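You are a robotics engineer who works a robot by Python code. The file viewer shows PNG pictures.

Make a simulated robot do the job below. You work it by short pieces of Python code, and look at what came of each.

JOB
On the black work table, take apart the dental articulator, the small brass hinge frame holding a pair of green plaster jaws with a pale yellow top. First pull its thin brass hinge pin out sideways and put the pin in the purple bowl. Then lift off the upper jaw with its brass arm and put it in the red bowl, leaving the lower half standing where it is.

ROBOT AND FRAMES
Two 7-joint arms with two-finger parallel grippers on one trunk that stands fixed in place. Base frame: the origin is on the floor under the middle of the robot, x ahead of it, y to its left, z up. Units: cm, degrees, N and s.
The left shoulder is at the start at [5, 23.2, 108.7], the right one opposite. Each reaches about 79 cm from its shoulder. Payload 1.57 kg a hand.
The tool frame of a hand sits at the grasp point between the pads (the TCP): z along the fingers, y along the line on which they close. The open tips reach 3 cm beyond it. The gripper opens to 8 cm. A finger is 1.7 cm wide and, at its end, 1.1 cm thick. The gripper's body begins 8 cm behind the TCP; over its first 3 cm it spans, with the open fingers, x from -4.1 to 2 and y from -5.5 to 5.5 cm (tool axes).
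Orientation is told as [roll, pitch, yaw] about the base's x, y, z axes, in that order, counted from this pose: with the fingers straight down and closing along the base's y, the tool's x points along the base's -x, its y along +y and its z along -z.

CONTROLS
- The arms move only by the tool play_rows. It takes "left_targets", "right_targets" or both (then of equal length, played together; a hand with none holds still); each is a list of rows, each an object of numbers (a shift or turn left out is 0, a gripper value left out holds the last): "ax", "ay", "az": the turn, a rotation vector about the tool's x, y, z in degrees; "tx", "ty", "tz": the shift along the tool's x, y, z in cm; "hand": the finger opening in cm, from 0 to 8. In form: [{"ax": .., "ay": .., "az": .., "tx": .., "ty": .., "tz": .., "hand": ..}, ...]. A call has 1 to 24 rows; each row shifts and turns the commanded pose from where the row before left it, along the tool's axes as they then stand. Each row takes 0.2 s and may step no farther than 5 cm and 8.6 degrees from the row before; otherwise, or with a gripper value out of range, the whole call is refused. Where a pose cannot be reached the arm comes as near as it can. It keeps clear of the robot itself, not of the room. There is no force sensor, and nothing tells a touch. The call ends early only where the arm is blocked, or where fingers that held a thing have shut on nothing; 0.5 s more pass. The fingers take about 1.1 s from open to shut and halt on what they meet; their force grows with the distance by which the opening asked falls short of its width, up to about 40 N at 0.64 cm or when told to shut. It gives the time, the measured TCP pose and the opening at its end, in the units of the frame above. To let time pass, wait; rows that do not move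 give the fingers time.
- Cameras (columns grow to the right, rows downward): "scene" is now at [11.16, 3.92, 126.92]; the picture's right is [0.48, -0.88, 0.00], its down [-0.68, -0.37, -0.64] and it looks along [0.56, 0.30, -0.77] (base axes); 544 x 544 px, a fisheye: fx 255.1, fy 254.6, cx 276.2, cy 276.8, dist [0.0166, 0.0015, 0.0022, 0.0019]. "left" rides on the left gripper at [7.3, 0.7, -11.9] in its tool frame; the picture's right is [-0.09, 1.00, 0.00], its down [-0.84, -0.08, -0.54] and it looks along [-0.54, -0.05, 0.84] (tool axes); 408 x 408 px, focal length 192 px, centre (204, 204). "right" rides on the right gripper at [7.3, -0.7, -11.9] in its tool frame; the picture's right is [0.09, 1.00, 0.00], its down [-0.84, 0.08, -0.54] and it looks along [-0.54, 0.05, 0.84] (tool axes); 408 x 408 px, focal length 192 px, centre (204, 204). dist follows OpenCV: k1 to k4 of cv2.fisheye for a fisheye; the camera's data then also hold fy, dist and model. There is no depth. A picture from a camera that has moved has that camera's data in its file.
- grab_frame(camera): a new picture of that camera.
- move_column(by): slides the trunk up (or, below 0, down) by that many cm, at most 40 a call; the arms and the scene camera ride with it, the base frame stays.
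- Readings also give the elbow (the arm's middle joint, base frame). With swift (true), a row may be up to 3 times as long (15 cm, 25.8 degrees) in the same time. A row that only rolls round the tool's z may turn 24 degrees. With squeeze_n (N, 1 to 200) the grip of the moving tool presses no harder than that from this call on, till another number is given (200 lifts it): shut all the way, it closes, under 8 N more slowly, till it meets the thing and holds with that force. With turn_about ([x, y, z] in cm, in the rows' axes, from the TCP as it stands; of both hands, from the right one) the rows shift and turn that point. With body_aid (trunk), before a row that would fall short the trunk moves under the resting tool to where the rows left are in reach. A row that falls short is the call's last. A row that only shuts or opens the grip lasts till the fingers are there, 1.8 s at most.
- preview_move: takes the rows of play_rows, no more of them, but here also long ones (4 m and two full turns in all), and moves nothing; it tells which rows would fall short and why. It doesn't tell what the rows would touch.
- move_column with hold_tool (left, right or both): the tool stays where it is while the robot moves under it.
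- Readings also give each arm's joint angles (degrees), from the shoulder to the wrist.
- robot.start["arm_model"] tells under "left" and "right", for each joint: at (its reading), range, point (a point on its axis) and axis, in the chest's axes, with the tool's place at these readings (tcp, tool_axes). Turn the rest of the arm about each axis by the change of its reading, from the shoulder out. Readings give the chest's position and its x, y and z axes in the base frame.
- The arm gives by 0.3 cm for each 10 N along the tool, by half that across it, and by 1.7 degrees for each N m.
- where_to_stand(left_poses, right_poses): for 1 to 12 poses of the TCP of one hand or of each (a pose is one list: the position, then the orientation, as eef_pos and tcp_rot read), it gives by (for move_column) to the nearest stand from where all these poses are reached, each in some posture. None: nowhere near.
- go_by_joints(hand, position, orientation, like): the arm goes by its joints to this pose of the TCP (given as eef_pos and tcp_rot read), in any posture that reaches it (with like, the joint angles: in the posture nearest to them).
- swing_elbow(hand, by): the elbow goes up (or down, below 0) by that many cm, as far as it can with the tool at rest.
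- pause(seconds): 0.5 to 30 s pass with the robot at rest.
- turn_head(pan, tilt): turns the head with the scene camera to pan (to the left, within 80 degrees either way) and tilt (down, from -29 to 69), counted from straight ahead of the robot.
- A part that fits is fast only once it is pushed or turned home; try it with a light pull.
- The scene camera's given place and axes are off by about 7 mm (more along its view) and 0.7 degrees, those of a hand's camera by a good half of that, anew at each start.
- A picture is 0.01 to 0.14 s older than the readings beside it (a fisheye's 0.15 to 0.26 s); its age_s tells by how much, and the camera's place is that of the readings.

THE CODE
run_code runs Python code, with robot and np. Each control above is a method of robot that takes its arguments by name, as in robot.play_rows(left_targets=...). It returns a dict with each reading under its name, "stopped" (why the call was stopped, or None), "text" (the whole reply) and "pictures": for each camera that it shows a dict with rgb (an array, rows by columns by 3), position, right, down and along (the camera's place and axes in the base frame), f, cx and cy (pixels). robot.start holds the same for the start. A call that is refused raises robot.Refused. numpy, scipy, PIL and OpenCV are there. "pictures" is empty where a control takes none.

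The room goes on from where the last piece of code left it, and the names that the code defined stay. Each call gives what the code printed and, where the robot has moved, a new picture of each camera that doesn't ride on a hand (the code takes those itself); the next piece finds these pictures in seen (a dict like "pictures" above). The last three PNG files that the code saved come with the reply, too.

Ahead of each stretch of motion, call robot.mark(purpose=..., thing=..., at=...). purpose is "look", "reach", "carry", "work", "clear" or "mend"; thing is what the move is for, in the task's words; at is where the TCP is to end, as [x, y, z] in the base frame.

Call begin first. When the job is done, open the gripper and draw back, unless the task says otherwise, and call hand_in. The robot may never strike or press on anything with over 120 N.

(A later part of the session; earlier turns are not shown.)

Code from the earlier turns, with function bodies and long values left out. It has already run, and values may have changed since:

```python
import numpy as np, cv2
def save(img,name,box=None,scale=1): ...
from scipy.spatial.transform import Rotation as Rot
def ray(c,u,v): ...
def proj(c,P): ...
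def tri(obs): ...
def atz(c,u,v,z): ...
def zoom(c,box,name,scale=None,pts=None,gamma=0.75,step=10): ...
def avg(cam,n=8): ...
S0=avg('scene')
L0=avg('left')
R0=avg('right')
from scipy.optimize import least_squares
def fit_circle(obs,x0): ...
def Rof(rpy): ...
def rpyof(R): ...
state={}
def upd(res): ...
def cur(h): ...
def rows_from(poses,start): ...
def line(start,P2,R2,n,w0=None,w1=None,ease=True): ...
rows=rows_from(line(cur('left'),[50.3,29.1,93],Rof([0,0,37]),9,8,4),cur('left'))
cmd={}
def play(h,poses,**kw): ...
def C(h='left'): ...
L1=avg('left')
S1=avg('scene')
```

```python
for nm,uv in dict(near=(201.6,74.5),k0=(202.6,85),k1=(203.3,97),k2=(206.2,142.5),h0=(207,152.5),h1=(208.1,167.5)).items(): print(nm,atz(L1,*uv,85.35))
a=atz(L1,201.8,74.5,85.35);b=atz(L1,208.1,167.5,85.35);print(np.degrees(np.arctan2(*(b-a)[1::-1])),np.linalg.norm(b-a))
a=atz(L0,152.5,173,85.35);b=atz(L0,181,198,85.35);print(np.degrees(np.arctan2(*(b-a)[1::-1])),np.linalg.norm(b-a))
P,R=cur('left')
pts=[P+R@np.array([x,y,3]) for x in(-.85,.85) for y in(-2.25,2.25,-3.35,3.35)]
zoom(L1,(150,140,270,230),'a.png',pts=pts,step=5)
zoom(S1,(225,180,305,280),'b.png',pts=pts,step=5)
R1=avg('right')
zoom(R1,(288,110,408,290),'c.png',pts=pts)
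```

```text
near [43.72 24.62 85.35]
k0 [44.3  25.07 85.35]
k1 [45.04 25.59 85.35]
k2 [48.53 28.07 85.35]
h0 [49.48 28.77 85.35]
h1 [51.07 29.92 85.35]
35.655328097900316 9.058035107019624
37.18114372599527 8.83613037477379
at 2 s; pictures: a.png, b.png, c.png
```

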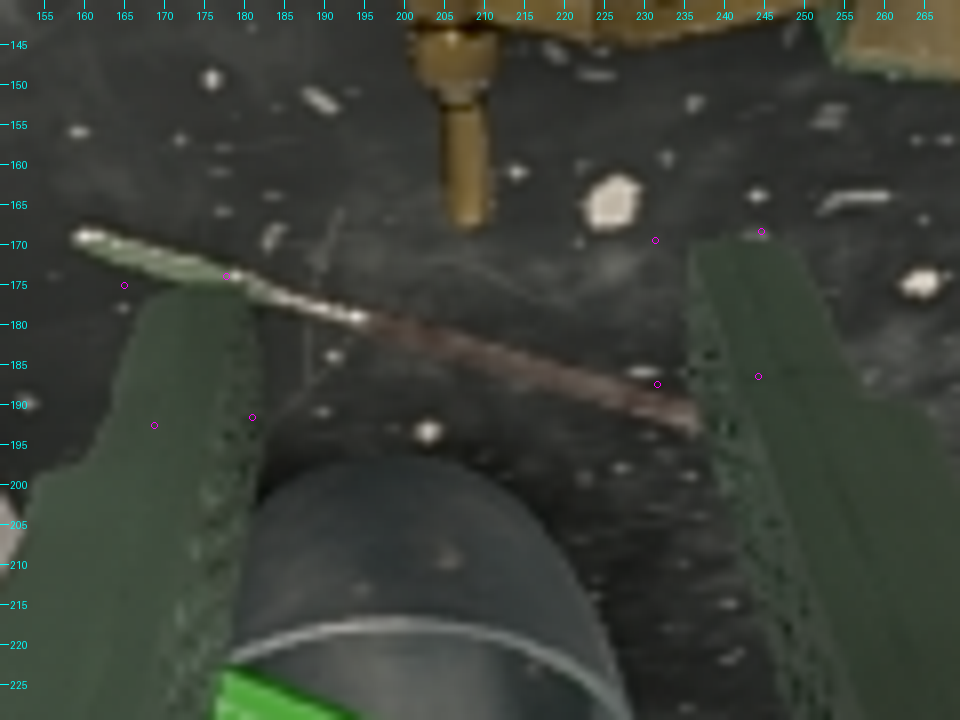

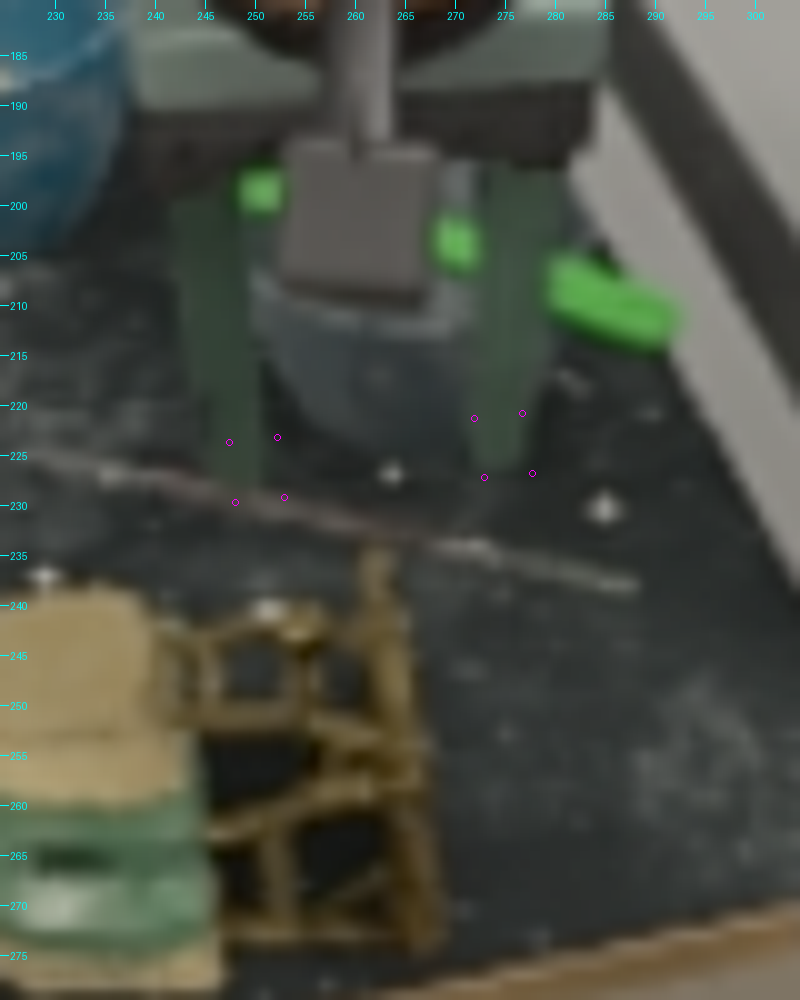

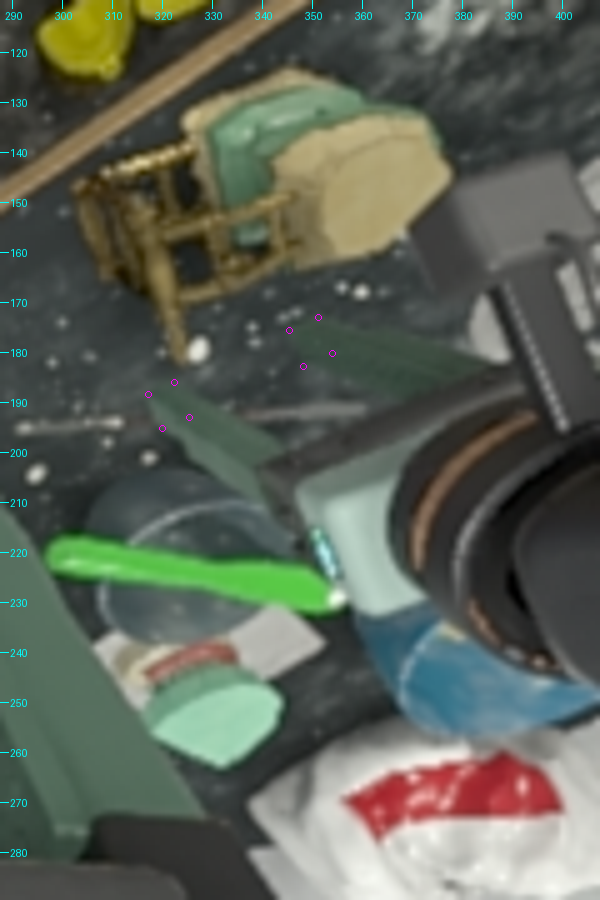

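```python
def corr(c,x):
    c2=dict(c); A=np.array([c['right'],c['down'],c['along']]).T
    c2['position']=np.array(c['position'])+A@x[:3]
    A2=A@Rot.from_rotvec(np.radians(x[3:6])).as_matrix()
    c2['right'],c2['down'],c2['along']=A2.T; return c2
P1,Rr1=cur('left')
cams={'S0':(S0,0),'S1':(S1,0),'L0':(L0,1),'L1':(L1,1),'R0':(R0,2),'R1':(R1,2)}
tracks={'blob':dict(S0=(251.5,240.5),L0=(200.5,191.5),R0=(327.2,179.5),L1=(226,164.7)),
'A':dict(L1=(264.5,174.7),R0=(353.3,176),L0=(207.8,186),S0=(229,237)),
'B':dict(L1=(278.3,165),R0=(359.6,167.8),L0=(207.5,179.5)),
'C':dict(L1=(203,193.3),R0=(317,201),S0=(263.6,226.8)),
'far':dict(S0=(262,234.3),L0=(180.8,198),R0=(323.6,182),L1=(208.1,167)),
'near':dict(L0=(152.5,173),L1=(201.8,74.5)),
'spat':dict(S0=(242.5,194.5),L0=(238,234.5),R0=(355.5,227.5)),
}
known=[(P1+Rr1@np.array([.75,0,3]),'L1',(207.3,172.7),0.7),(P1+Rr1@np.array([.75,0,3]),'S1',(261.3,227.3),0.7),(P1+Rr1@np.array([.75,-2.35,3]),'R1',(322,186),1.2)]
names=list(tracks)
def ba():
    X0=np.concatenate([np.zeros(18)]+[tri([(cams[k][0],*uv) for k,uv in tracks[n].items()])[0] for n in names])
    def res(X):
        cc={k:corr(c,X[6*i:6*i+6]) for k,(c,i) in cams.items()}
        out=list(X[:6]/[.4,.4,.7,.45,.45,.45])+list(X[6:12]/[.25,.25,.4,.25,.25,.25])+list(X[12:18]/[.25,.25,.4,.25,.25,.25])
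        for j,n in enumerate(names):
            for k,uv in tracks[n].items(): out+=list((proj(cc[k],X[18+3*j:21+3*j])-uv)/0.6)
        for P,k,uv,s in known: out+=list((proj(cc[k],P)-uv)/s)
        return np.array(out)
    s=least_squares(res,X0); print(s.x[:18].reshape(3,6).round(2), np.abs(s.fun).max())
    for j,n in enumerate(names): print(n,s.x[18+3*j:21+3*j].round(2))
    return s.x
X=ba()
L1c=corr(L1,X[6:12])
for z in(85.2,85.4):
    for nm,uv in dict(near=(201.8,74.5),h0=(207,152.5),h1=(208.1,167)).items(): print(nm,atz(L1c,*uv,z))
    a=atz(L1c,201.8,74.5,z);b=atz(L1c,208.1,167,z);print(np.degrees(np.arctan2(*(b-a)[1::-1])),np.linalg.norm(b-a))
```

```text
[[ 0.23 -0.14  1.48  0.11 -0.    0.21]
 [-0.22 -0.03 -0.13 -0.18  0.04 -0.12]
 [-0.04  0.02 -0.48 -0.03  0.1   0.03]] 5.358848975204609
blob [52.56 33.96 80.4 ]
A [48.95 36.78 84.38]
B [46.81 36.46 85.26]
C [58.86 33.79 80.85]
far [50.96 29.55 85.67]
near [43.72 24.36 85.73]
spat [62.99 43.23 86.53]
near [43.83 24.43 85.2 ]
h0 [49.67 28.63 85.2 ]
h1 [51.23 29.78 85.2 ]
35.865912276037655 9.131401863898008
near [43.79 24.41 85.4 ]
h0 [49.56 28.56 85.4 ]
h1 [51.1  29.69 85.4 ]
35.84051459544628 9.017455295148407
at 2 s; pictures: none, as the robot has not moved
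```

```python
for uv in [(264.5,174.7),(278.3,165),(203,193.3),(273.5,161.3),(214,161),(159.8,169)]:
    P=atz(L1,*uv,79.7); print(uv,P,[proj(c,P).round(1) for c in (S0,L0,R0)])
```

```text
(264.5, 174.7) [51.25 40.75 79.7 ] [array([229.4, 238.1]), array([224. , 184.8]), array([353.9, 176.6])]
(278.3, 165) [48.84 41.19 79.7 ] [array([223. , 242.8]), array([225.4, 176.4]), array([360.5, 168.1])]
(203, 193.3) [59.64 34.59 79.7 ] [array([263.6, 227.6]), array([203.8, 212.3]), array([318. , 201.7])]
(273.5, 161.3) [48.73 40.06 79.7 ] [array([226.1, 244.4]), array([221. , 176.3]), array([356.4, 167.3])]
(214, 161) [53.18 32.52 79.7 ] [array([258. , 243.3]), array([194.1, 193.6]), array([320.5, 180.6])]
(159.8, 169) [58.55 26.32 79.7 ] [array([287.4, 239. ]), array([175. , 211.4]), array([291. , 196.1])]
at 2 s; pictures: none, as the robot has not moved
```

```python
def cen(c,u,v,r=3):
    g=c['rgb'].mean(2)
    for _ in range(3):
        x,y=int(round(u)),int(round(v)); w=g[y-r:y+r+1,x-r:x+r+1]; w=np.clip(w-(np.median(w)*0.6+w.max()*0.4),0,None)
        yy,xx=np.mgrid[y-r:y+r+1,x-r:x+r+1]; u,v=(w*xx).sum()/w.sum(),(w*yy).sum()/w.sum()
    return (round(u,2),round(v,2))
tracks['A']['L0']=cen(L0,224,184.8); tracks['B']['L0']=cen(L0,225.4,176.4,2)
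print(tracks['A'],tracks['B'])
X=ba()
L1c=corr(L1,X[6:12])
for z in(85.2,85.4):
    for nm,uv in dict(near=(201.8,74.5),h0=(207,152.5),h1=(208.1,167)).items(): print(nm,atz(L1c,*uv,z))
    a=atz(L1c,201.8,74.5,z);b=atz(L1c,208.1,167,z);print(np.degrees(np.arctan2(*(b-a)[1::-1])),np.linalg.norm(b-a))
AM=robot.start['arm_model']
def fk(q,h='left',chest=None):
    m=AM[h]; chest=np.array(state['chest position'] if chest is None else chest)
    Rm=np.eye(3); t=np.zeros(3); pts=[]
    for i in range(7):
        pt=np.array(m['point'][i]); ax=np.array(m['axis'][i]); ax=ax/np.linalg.norm(ax)
        pts.append(Rm@pt+t+chest)
        Ri=Rot.from_rotvec(ax*np.radians(q[i]-m['at'][i])).as_matrix()
        t=Rm@(pt-Ri@pt)+t; Rm=Rm@Ri
    return Rm@np.array(m['tcp'])+t+chest, Rm@np.array(m['tool_axes']).T, np.array(pts)
a,b,c=fk(state['left_joint angles']); print(a,rpyof(b),c.round(1))
print(np.linalg.norm(c[3]-c[1]),np.linalg.norm(c[5]-c[3]))
zoom(L1,(290,120,408,290),'a.png')
zoom(L0,(230,100,390,240),'b.png')
zoom(S0,(125,165,220,260),'c.png')
```

```text
{'L1': (264.5, 174.7), 'R0': (353.3, 176), 'L0': (np.float64(223.59), np.float64(184.69)), 'S0': (229, 237)} {'L1': (278.3, 165), 'R0': (359.6, 167.8), 'L0': (np.float64(225.09), np.float64(176.08))}
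[[ 0.11  0.04  0.12 -0.13  0.08  0.07]
 [-0.24  0.01 -0.18 -0.14  0.04 -0.03]
 [ 0.04  0.06 -0.11 -0.12  0.03  0.05]] 0.9651731203880853
blob [52.75 34.09 80.04]
A [51.2  40.42 80.03]
B [48.84 40.91 79.94]
C [59.55 34.26 80.  ]
far [51.14 29.63 85.4 ]
near [43.72 24.35 85.75]
spat [63.23 43.35 86.26]
near [43.83 24.43 85.2 ]
h0 [49.69 28.64 85.2 ]
h1 [51.25 29.78 85.2 ]
35.79251818579899 9.14761717607378
near [43.78 24.4  85.4 ]
h0 [49.58 28.56 85.4 ]
h1 [51.13 29.69 85.4 ]
35.74361808949079 9.055749554840839
[48.62197334 27.75063715 93.43322029] [ -0.1784765  -15.1411549   36.71884548] [[  5.1  16.8 108.7]
 [  5.1  23.2 108.7]
 [ 10.1  28.9 113.3]
 [ 23.2  41.3 123.4]
 [ 30.9  36.7 120.9]
 [ 44.2  24.5 113.7]
 [ 45.3  25.4 108.4]]
29.521849387134562 28.570229535220353
at 2 s; pictures: a.png, b.png, c.png
```

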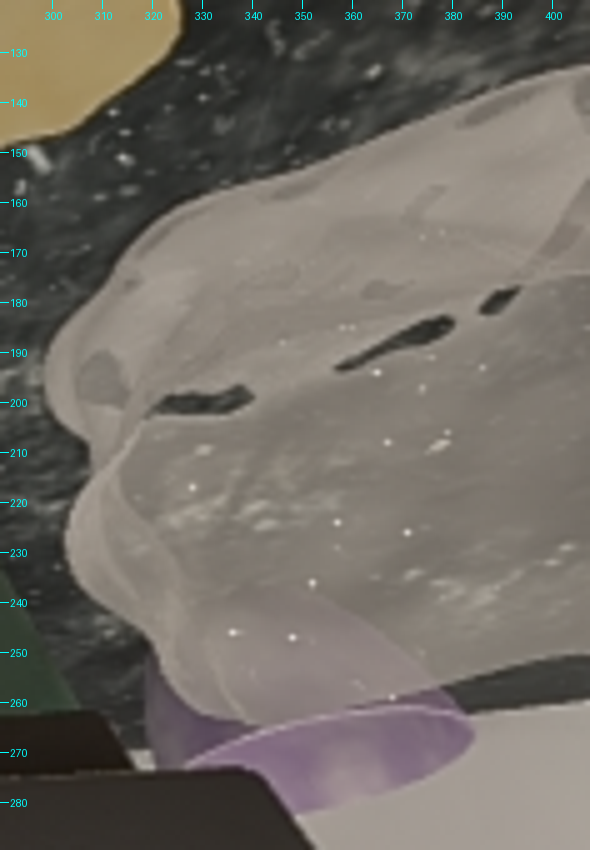

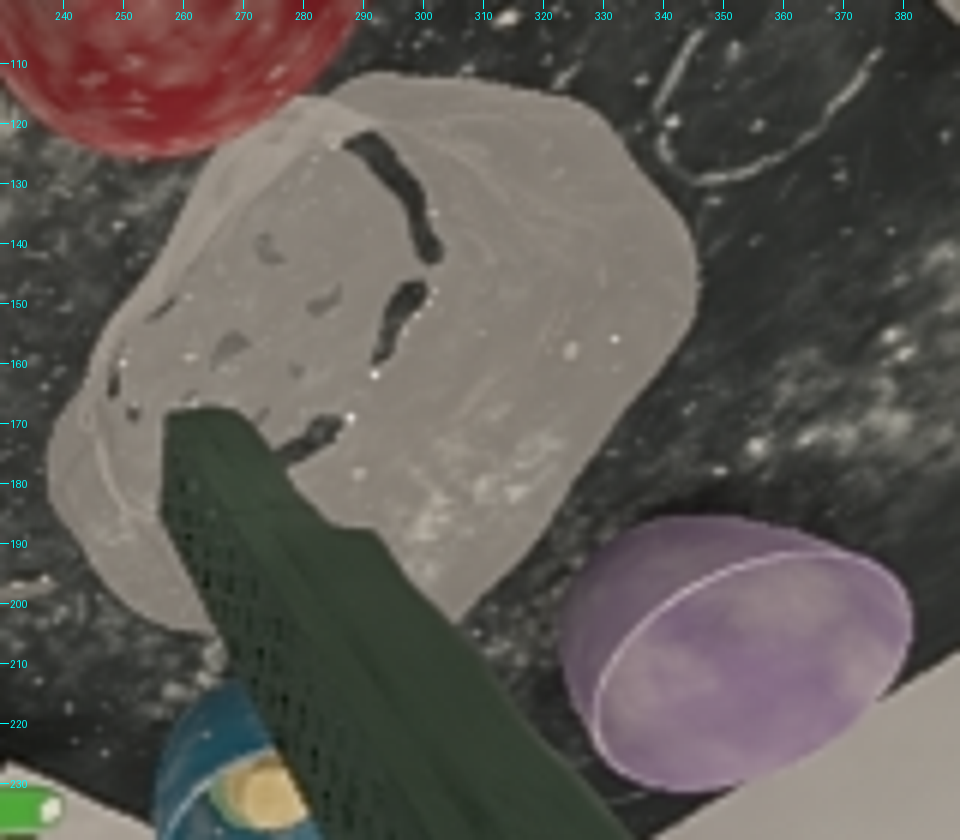

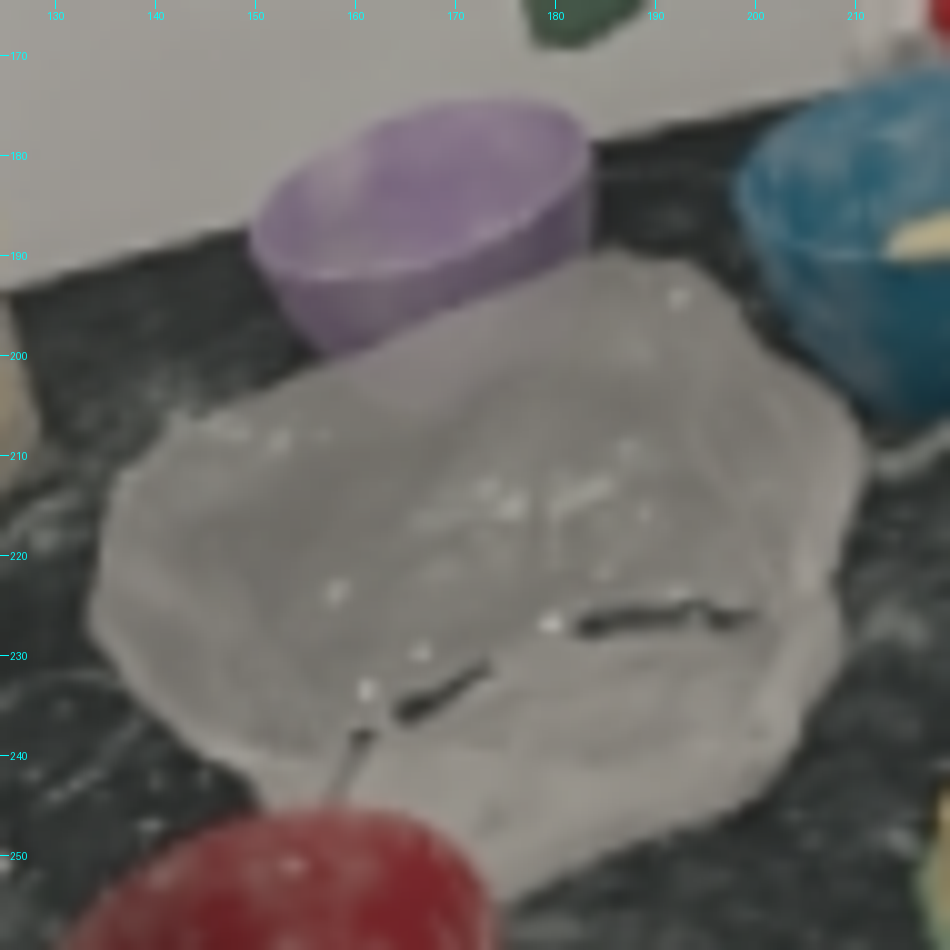

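```python
XS,XL,XR=X[:6],X[6:12],X[12:18]
S0c,L0c,R0c=corr(S0,XS),corr(L0,XL),corr(R0,XR)
zoom(L1c,(165,185,255,275),'a.png',step=5)
zoom(R0c,(285,190,365,270),'b.png',step=5)
zoom(L0c,(170,200,250,280),'c.png',step=5)
u=np.array([np.cos(np.radians(35.8)),np.sin(np.radians(35.8)),0]); vv=np.array([-u[1],u[0],0])
Rp=Rof([0,-15,35.8]); G=np.array([49.56,28.55,85.45])+1.2*u; Tg=G-2.0*Rp[:,2]
print(G,Tg)
poses=line(C(),Tg,Rp,5,4.5,2.2)+line((Tg,Rp),Tg+7.8*u,Rp,10)
print(robot.preview_move(left_targets=rows_from(poses,C()))['text'])
```

```text
[50.53327658 29.25194921 85.45      ] [50.11343906 28.94915284 87.38185165]
every row is in reach
at 2 s; pictures: scene, a.png, b.png, c.png
```

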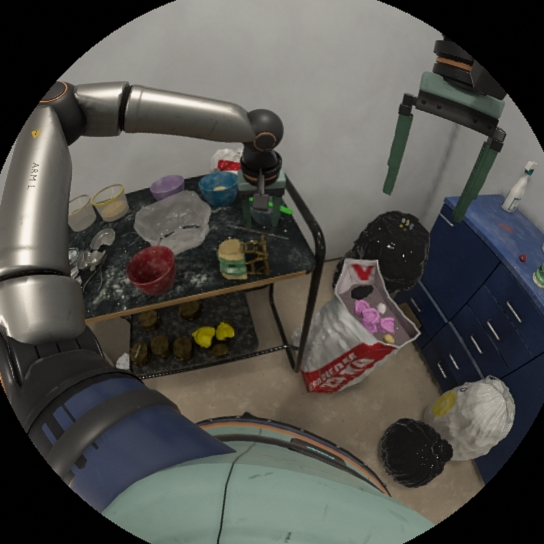

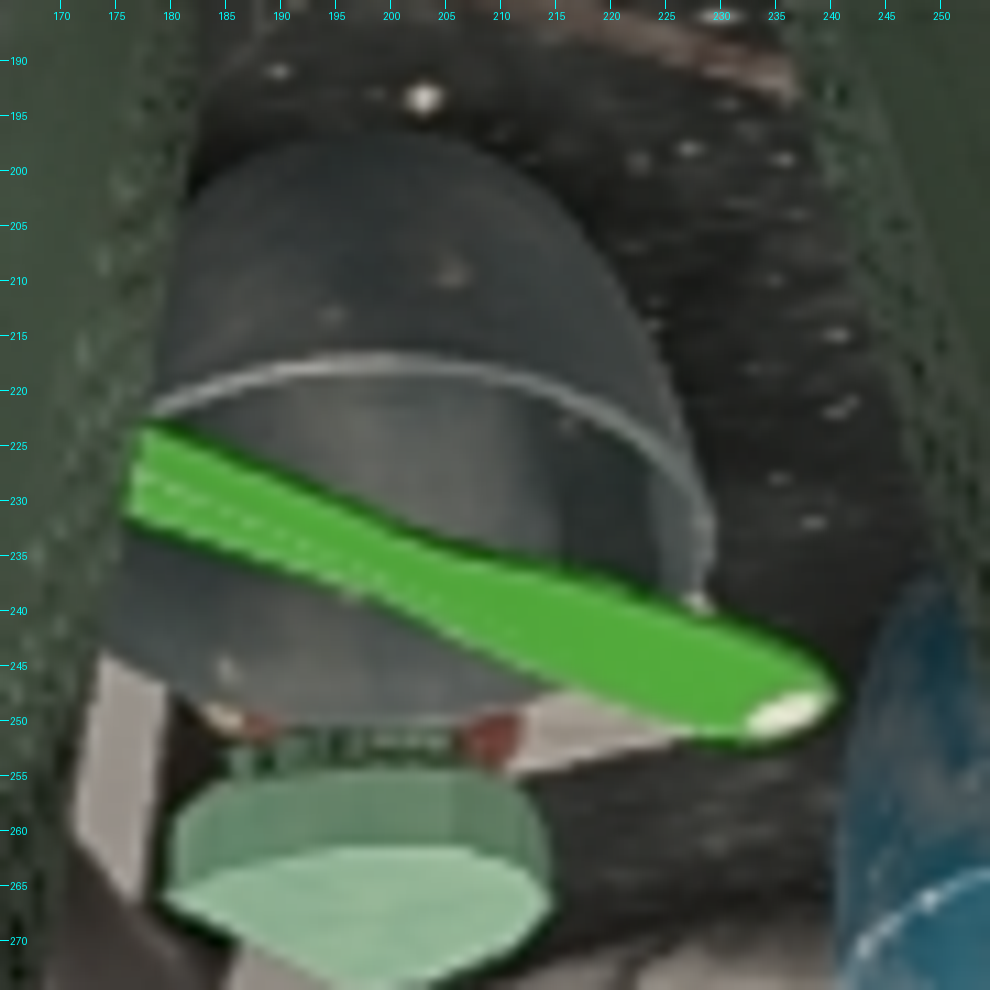

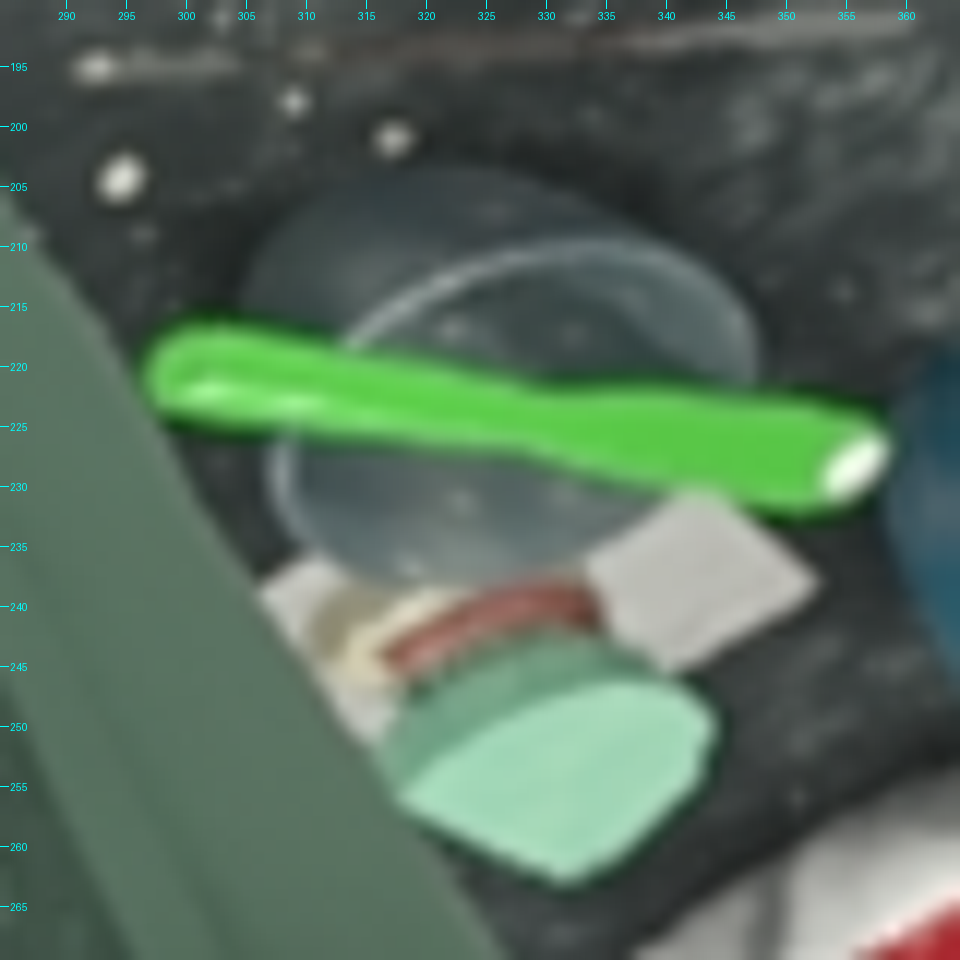

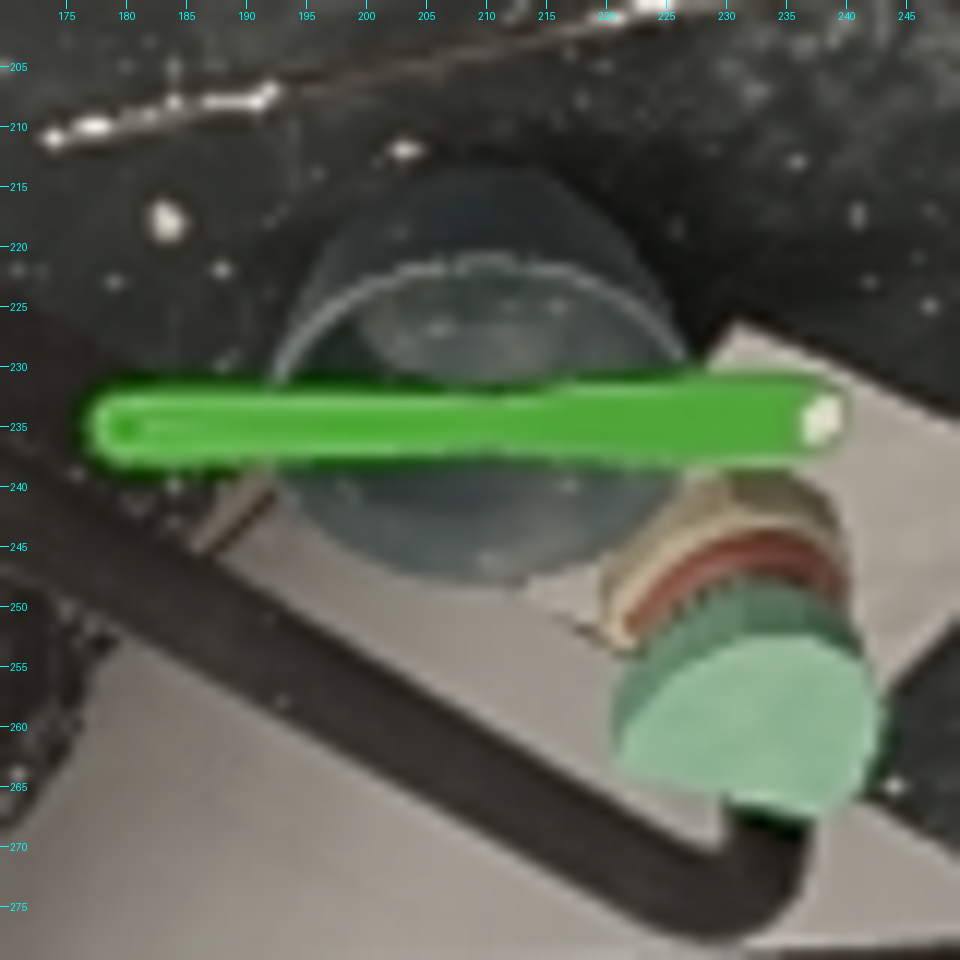

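```python
gb,e=fit_circle([(L1c,[(179,221.5),(190,218),(200,217.3),(210,218.8),(220,223),(228.5,232),(200,250.3),(182,248)]),(R0c,[(315,216.5),(324,211.5),(334,209.5),(343,212),(347.3,219),(307.5,228),(311,235),(322,238.5)]),(L0c,[(193,230),(200,223),(210,221),(220,223.5),(226,229),(210,248),(198,245)])],[63,35,86,4.5])
print(gb,e)
for d in(7,7.5,8):
    tip=Tg+d*u+Rp@np.array([-.85,0,3])
    print(d,tip.round(2),[round(np.linalg.norm((tip+s*vv-gb[:3])[:2])-gb[3],2) for s in(-1.6,0,1.6)])
print(atz(L1c,206.5,150,85.7))
```

```text
[63.16 35.57 86.05  4.91] [-0.06 -0.04 -0.06 -0.14 -0.23 -0.06  0.03  0.12  0.15  0.11  0.12  0.02
  0.02  0.2  -0.06 -0.04 -0.13  0.06  0.06  0.06  0.07 -0.09 -0.12]
7 [57.09 33.98 84.7 ] [np.float64(0.98), np.float64(1.37), np.float64(2.11)]
7.5 [57.49 34.27 84.7 ] [np.float64(0.49), np.float64(0.9), np.float64(1.69)]
8 [57.9  34.56 84.7 ] [np.float64(-0.01), np.float64(0.45), np.float64(1.3)]
[49.19 28.24 85.7 ]
at 2 s; pictures: none, as the robot has not moved
```

```python
G=np.array([49.56,28.55,85.45])+1.1*u; Tg=G-2.1*Rp[:,2]
robot.mark(purpose='reach',thing='brass hinge pin',at=Tg.round(2).tolist())
res=play('left',line(C(),Tg,Rp,5,4.5,2.2))
L2=avg('left'); L2c=corr(L2,XL); R2c=corr(avg('right'),XR); S2c=corr(avg('scene'),XS)
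pts=[G,np.array([51.1,29.67,85.45]),np.array([43.77,24.39,85.45])]
zoom(L2c,(150,70,290,230),'a.png',pts=pts)
zoom(R2c,(290,130,370,210),'b.png',pts=pts,step=5)
zoom(S2c,(230,205,300,285),'c.png',pts=pts,step=5)
```

```text
t: 3.7
left_eef_pos: [50.06, 29.02, 87.36]
left_tcp_rot: [-0.1, -15.0, 35.6]
left_width: 2.24
left_joint angles: [-55.2, 140.5, 38.1, 99.2, 97.7, -58.4, 85.2]
left_elbow: [25.36, 41.04, 120.94]
right_eef_pos: [41.05, 0.46, 113.86]
right_tcp_rot: [0.0, 0.0, 0.1]
right_width: 8.0
right_joint angles: [116.3, 3.8, -74.0, 67.2, -70.6, 115.2, -108.4]
right_elbow: [31.05, -22.96, 122.11]
left joints allow a turn about the tool's z of: [250.0, -90.0]
trunk travel left (down, up): [-25.5, 18.7]
chest position: [0.14, -0.01, 108.71]
chest axes: [[1.0, 0.0, -0.0001], [0.0, 1.0, -0.0001], [0.0001, 0.0001, 1.0]]
head pan, tilt: [28.7, 50.6]
at 4 s; pictures: scene, a.png, b.png, c.png
```

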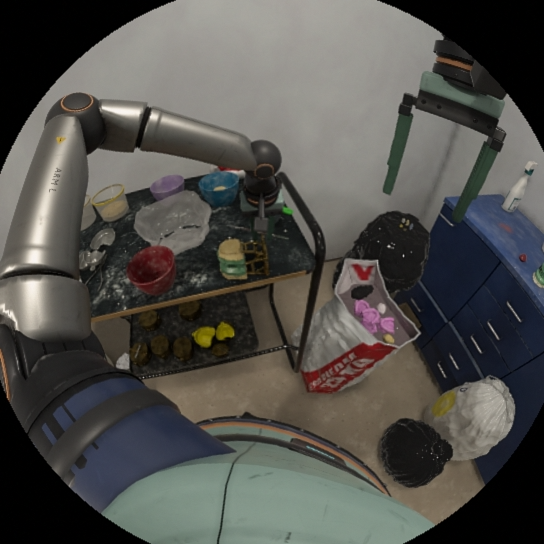

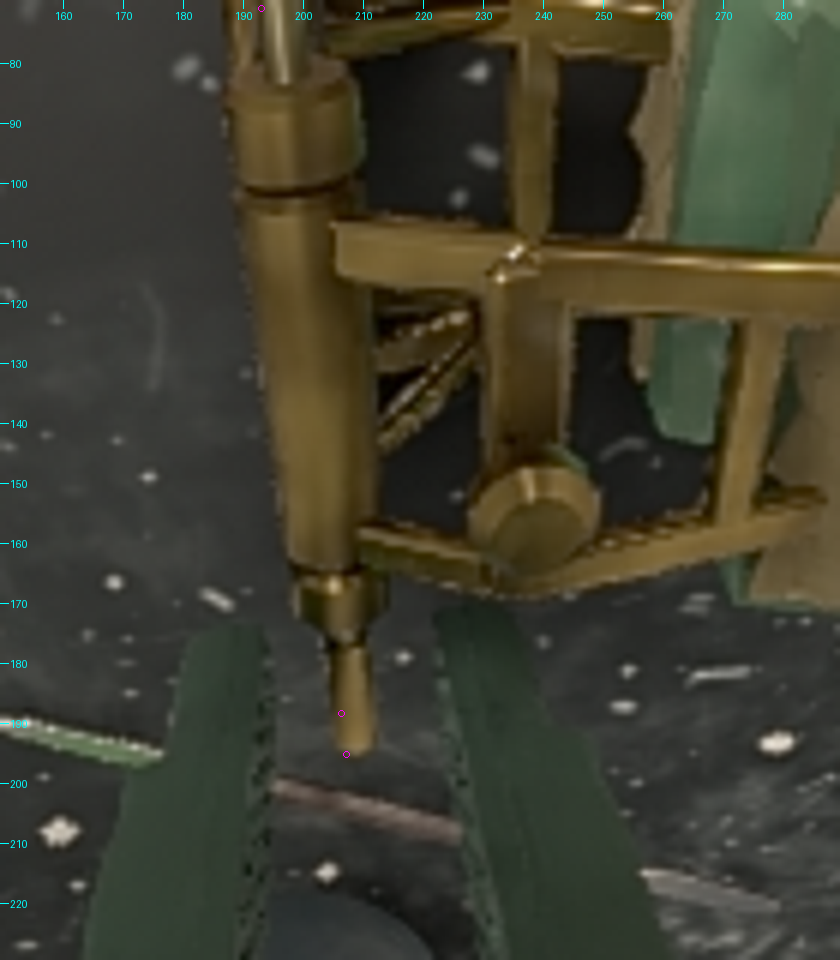

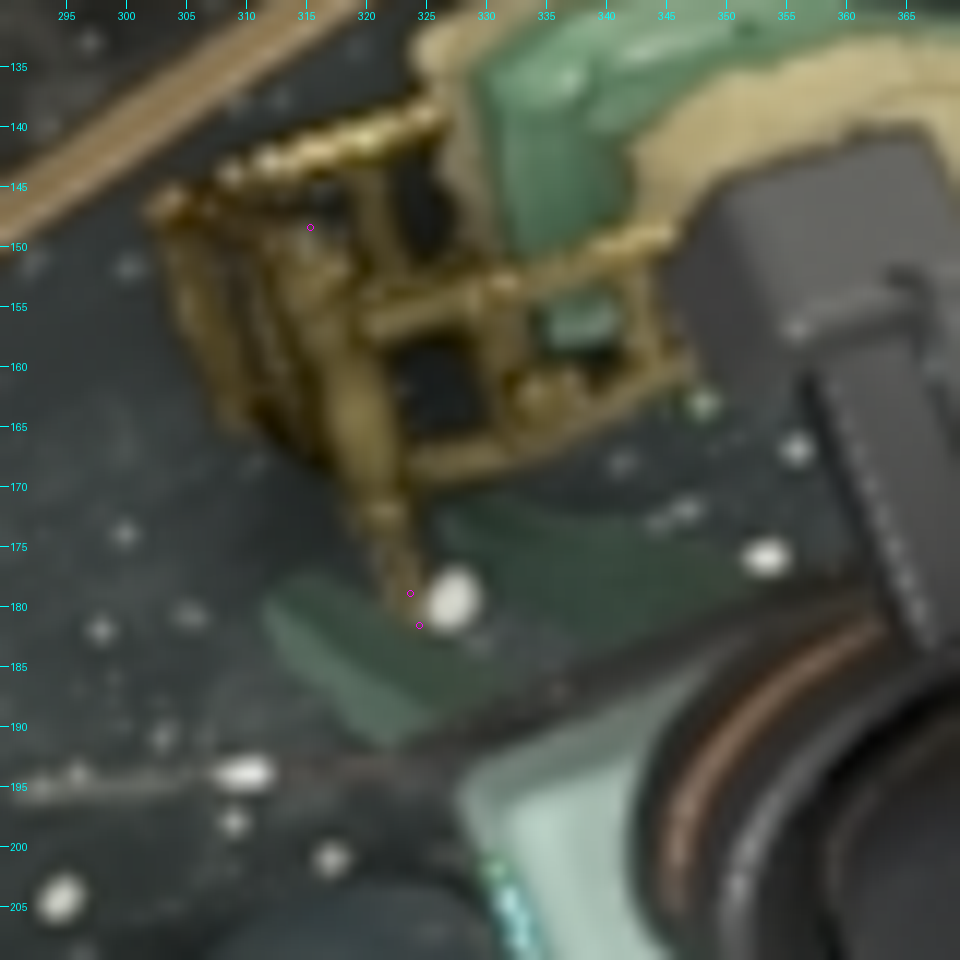

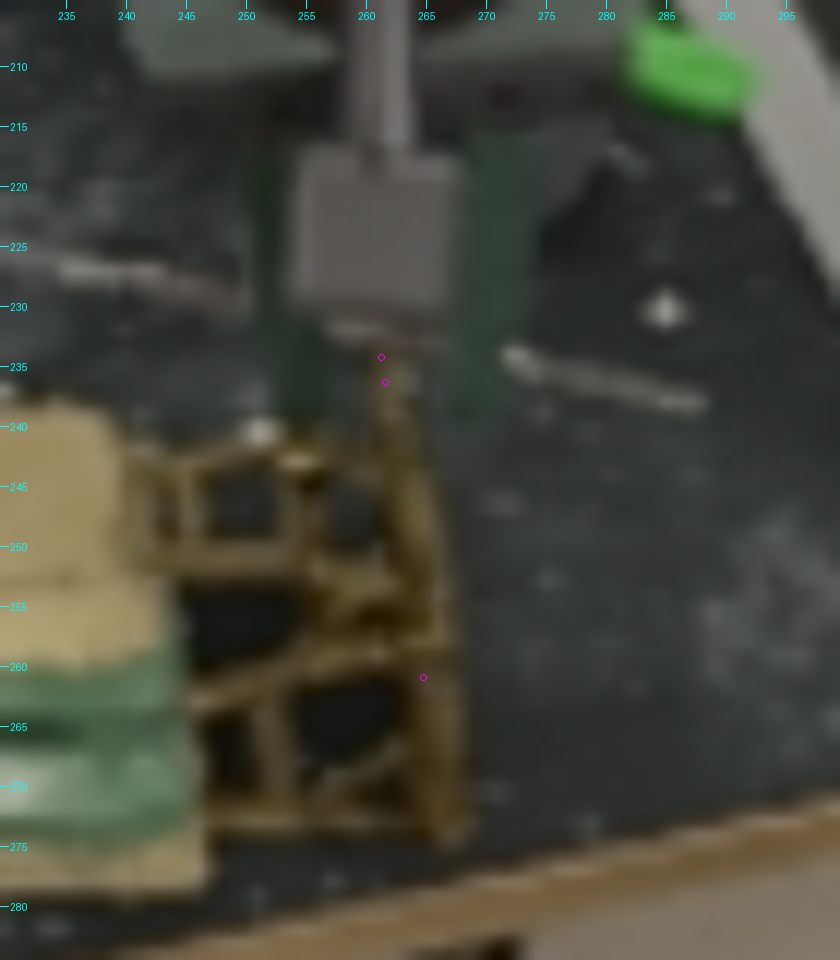

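```python
zoom(L2c,(170,50,230,110),'a.png',step=5)
zoom(L2c,(178,150,238,210),'b.png',step=5)
zoom(L2c,(245,30,408,193),'c.png')
print(tri([(L1c,208.1,167.3),(L2c,208.3,195)]),tri([(L1c,207,152.7),(L2c,207.2,176.5)]),tri([(L1c,202.6,85),(L2c,197,83.5)]))
for uv in[(208.3,195),(207.2,176.5),(197,83.5)]: print(atz(L2c,*uv,85.5))
a=atz(L2c,197,83.5,85.5);b=atz(L2c,208.3,195,85.5);print(np.degrees(np.arctan2(*(b-a)[1::-1])))
```

```text
(array([51.33, 29.89, 85.1 ]), [[0.4, 0.0], [-0.5, -0.0]]) (array([50.17, 29.07, 84.28]), [[0.7, 0.1], [-0.9, -0.1]]) (array([44.65, 25.07, 83.89]), [[0.4, -1.2], [-0.5, 1.8]])
[50.98 29.7  85.5 ]
[49.29 28.57 85.5 ]
[44.15 24.83 85.5 ]
35.49003718805899
at 4 s; pictures: a.png, b.png, c.png
```

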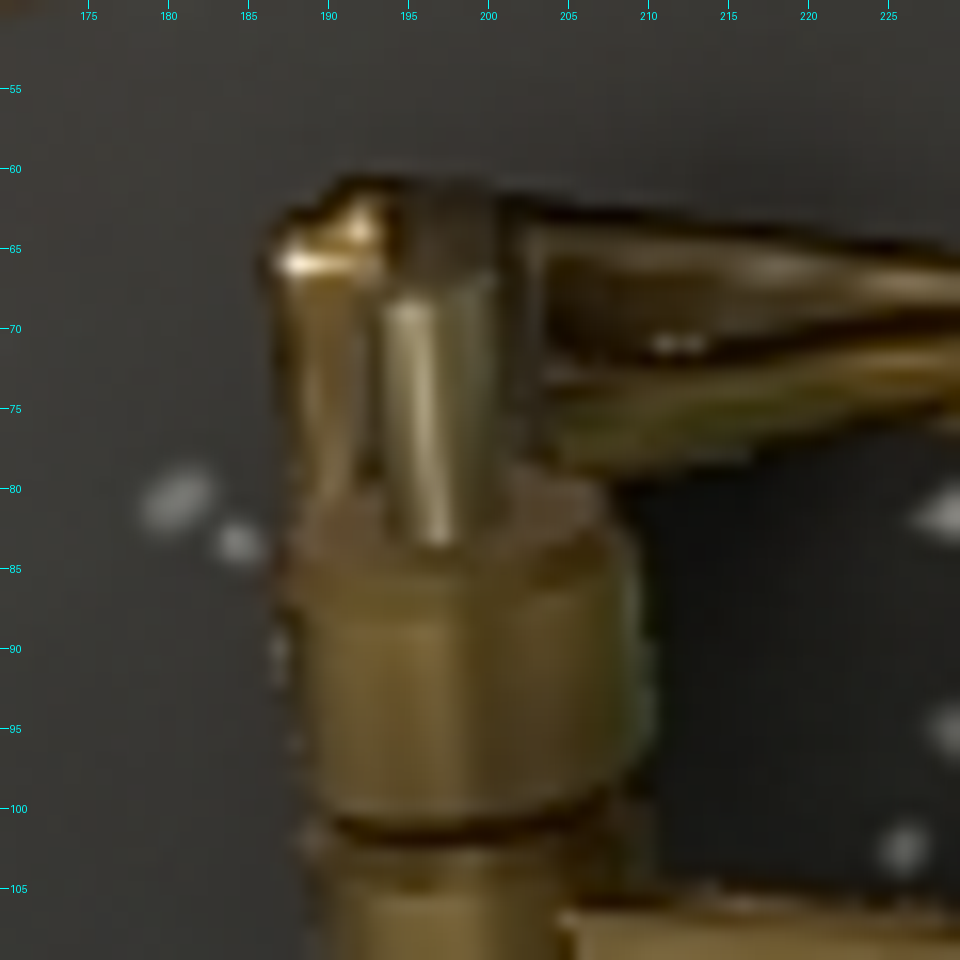

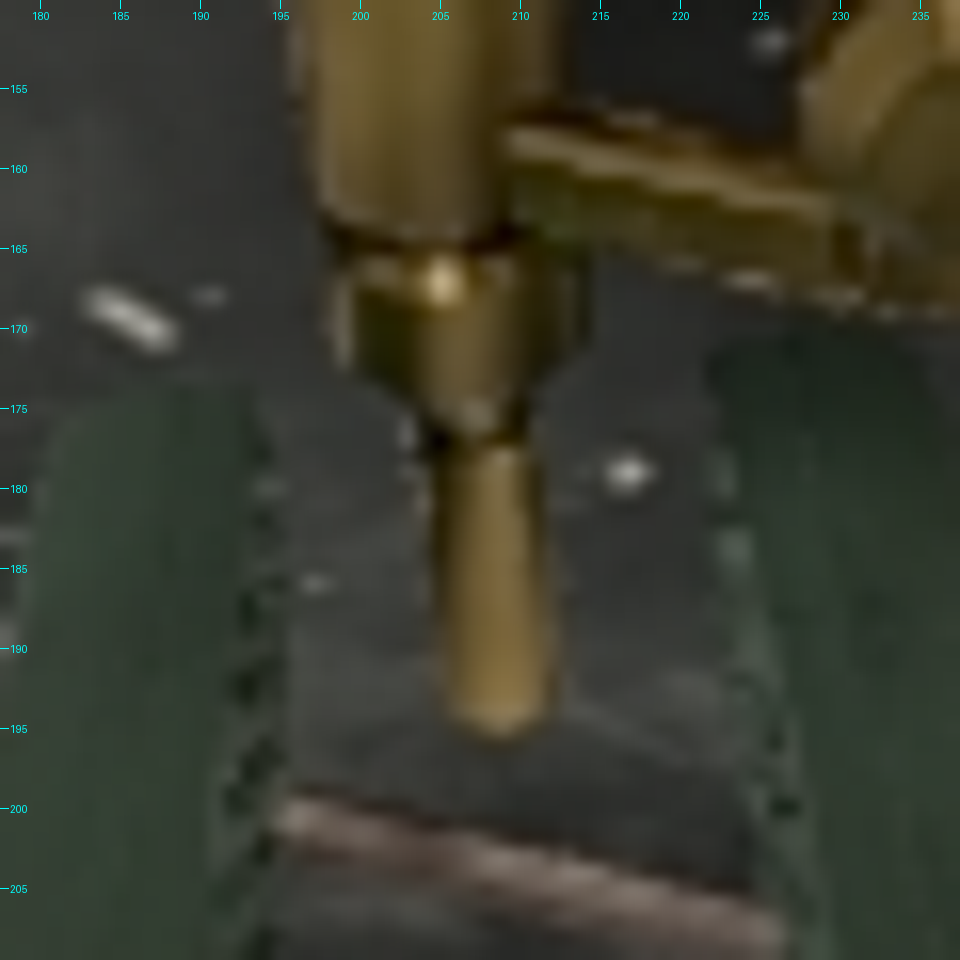

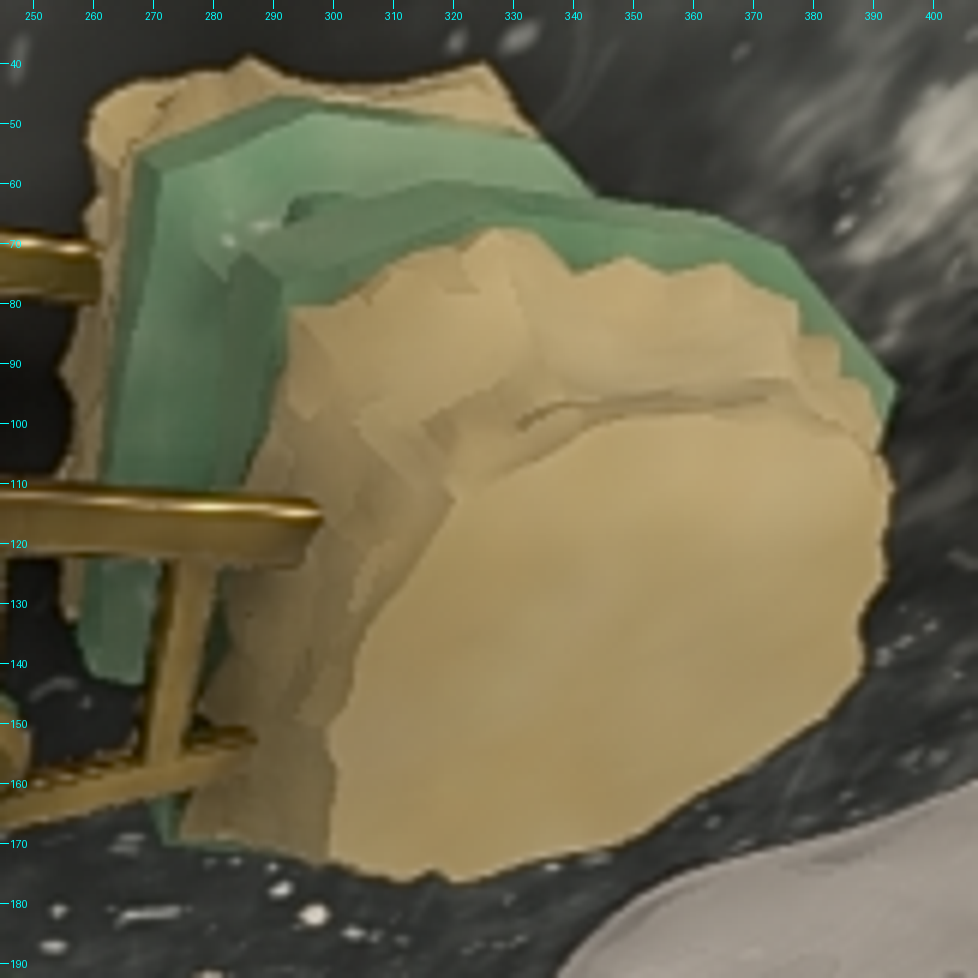

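```python
robot.mark(purpose='work',thing='brass hinge pin',at=(Tg+7.4*u).round(2).tolist())
res=play('left',[(Tg,Rp,0.0)],squeeze_n=18)
L3c=corr(avg('left'),XL)
zoom(L3c,(150,50,330,230),'a.png')
if 0.15<res['left_width']<0.9:
    res=play('left',line(C(),Tg+1.2*u,Rp,4))
    L4c=corr(avg('left'),XL); R4c=corr(avg('right'),XR)
    zoom(L4c,(150,40,330,220),'b.png',pts=pts)
    zoom(R4c,(290,115,385,210),'c.png',pts=pts,step=5)
```

```text
t: 5.2
left_eef_pos: [50.06, 29.05, 87.37]
left_tcp_rot: [-0.2, -15.1, 35.7]
left_width: 0.56
left_joint angles: [-55.1, 140.4, 38.1, 99.3, 97.6, -58.3, 85.3]
left_elbow: [25.36, 41.04, 120.94]
right_eef_pos: [41.04, 0.45, 113.86]
right_tcp_rot: [0.0, 0.0, 0.1]
right_width: 8.0
right_joint angles: [116.3, 3.8, -74.0, 67.2, -70.6, 115.2, -108.4]
right_elbow: [31.05, -22.96, 122.11]
left joints allow a turn about the tool's z of: [250.0, -90.0]
trunk travel left (down, up): [-25.5, 18.7]
chest position: [0.14, -0.02, 108.71]
chest axes: [[1.0, 0.0, 0.0], [0.0, 1.0, 0.0], [0.0, 0.0, 1.0]]
head pan, tilt: [28.7, 50.6]
t: 6.4
left_eef_pos: [50.8, 29.67, 87.41]
left_tcp_rot: [-0.1, -15.0, 35.8]
left_width: 0.56
left_joint angles: [-56.0, 140.6, 38.4, 96.7, 98.5, -58.4, 83.0]
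left_elbow: [25.19, 40.91, 120.47]
right_eef_pos: [41.03, 0.45, 113.87]
right_tcp_rot: [0.0, 0.0, 0.1]
right_width: 8.0
right_joint angles: [116.3, 3.8, -74.0, 67.2, -70.6, 115.2, -108.4]
right_elbow: [31.05, -22.96, 122.11]
left joints allow a turn about the tool's z of: [250.0, -90.0]
trunk travel left (down, up): [-25.5, 18.7]
chest position: [0.13, -0.02, 108.71]
chest axes: [[1.0, 0.0, 0.0001], [0.0, 1.0, 0.0], [-0.0001, 0.0, 1.0]]
head pan, tilt: [28.7, 50.6]
at 6 s; pictures: scene, a.png, b.png, c.png
```

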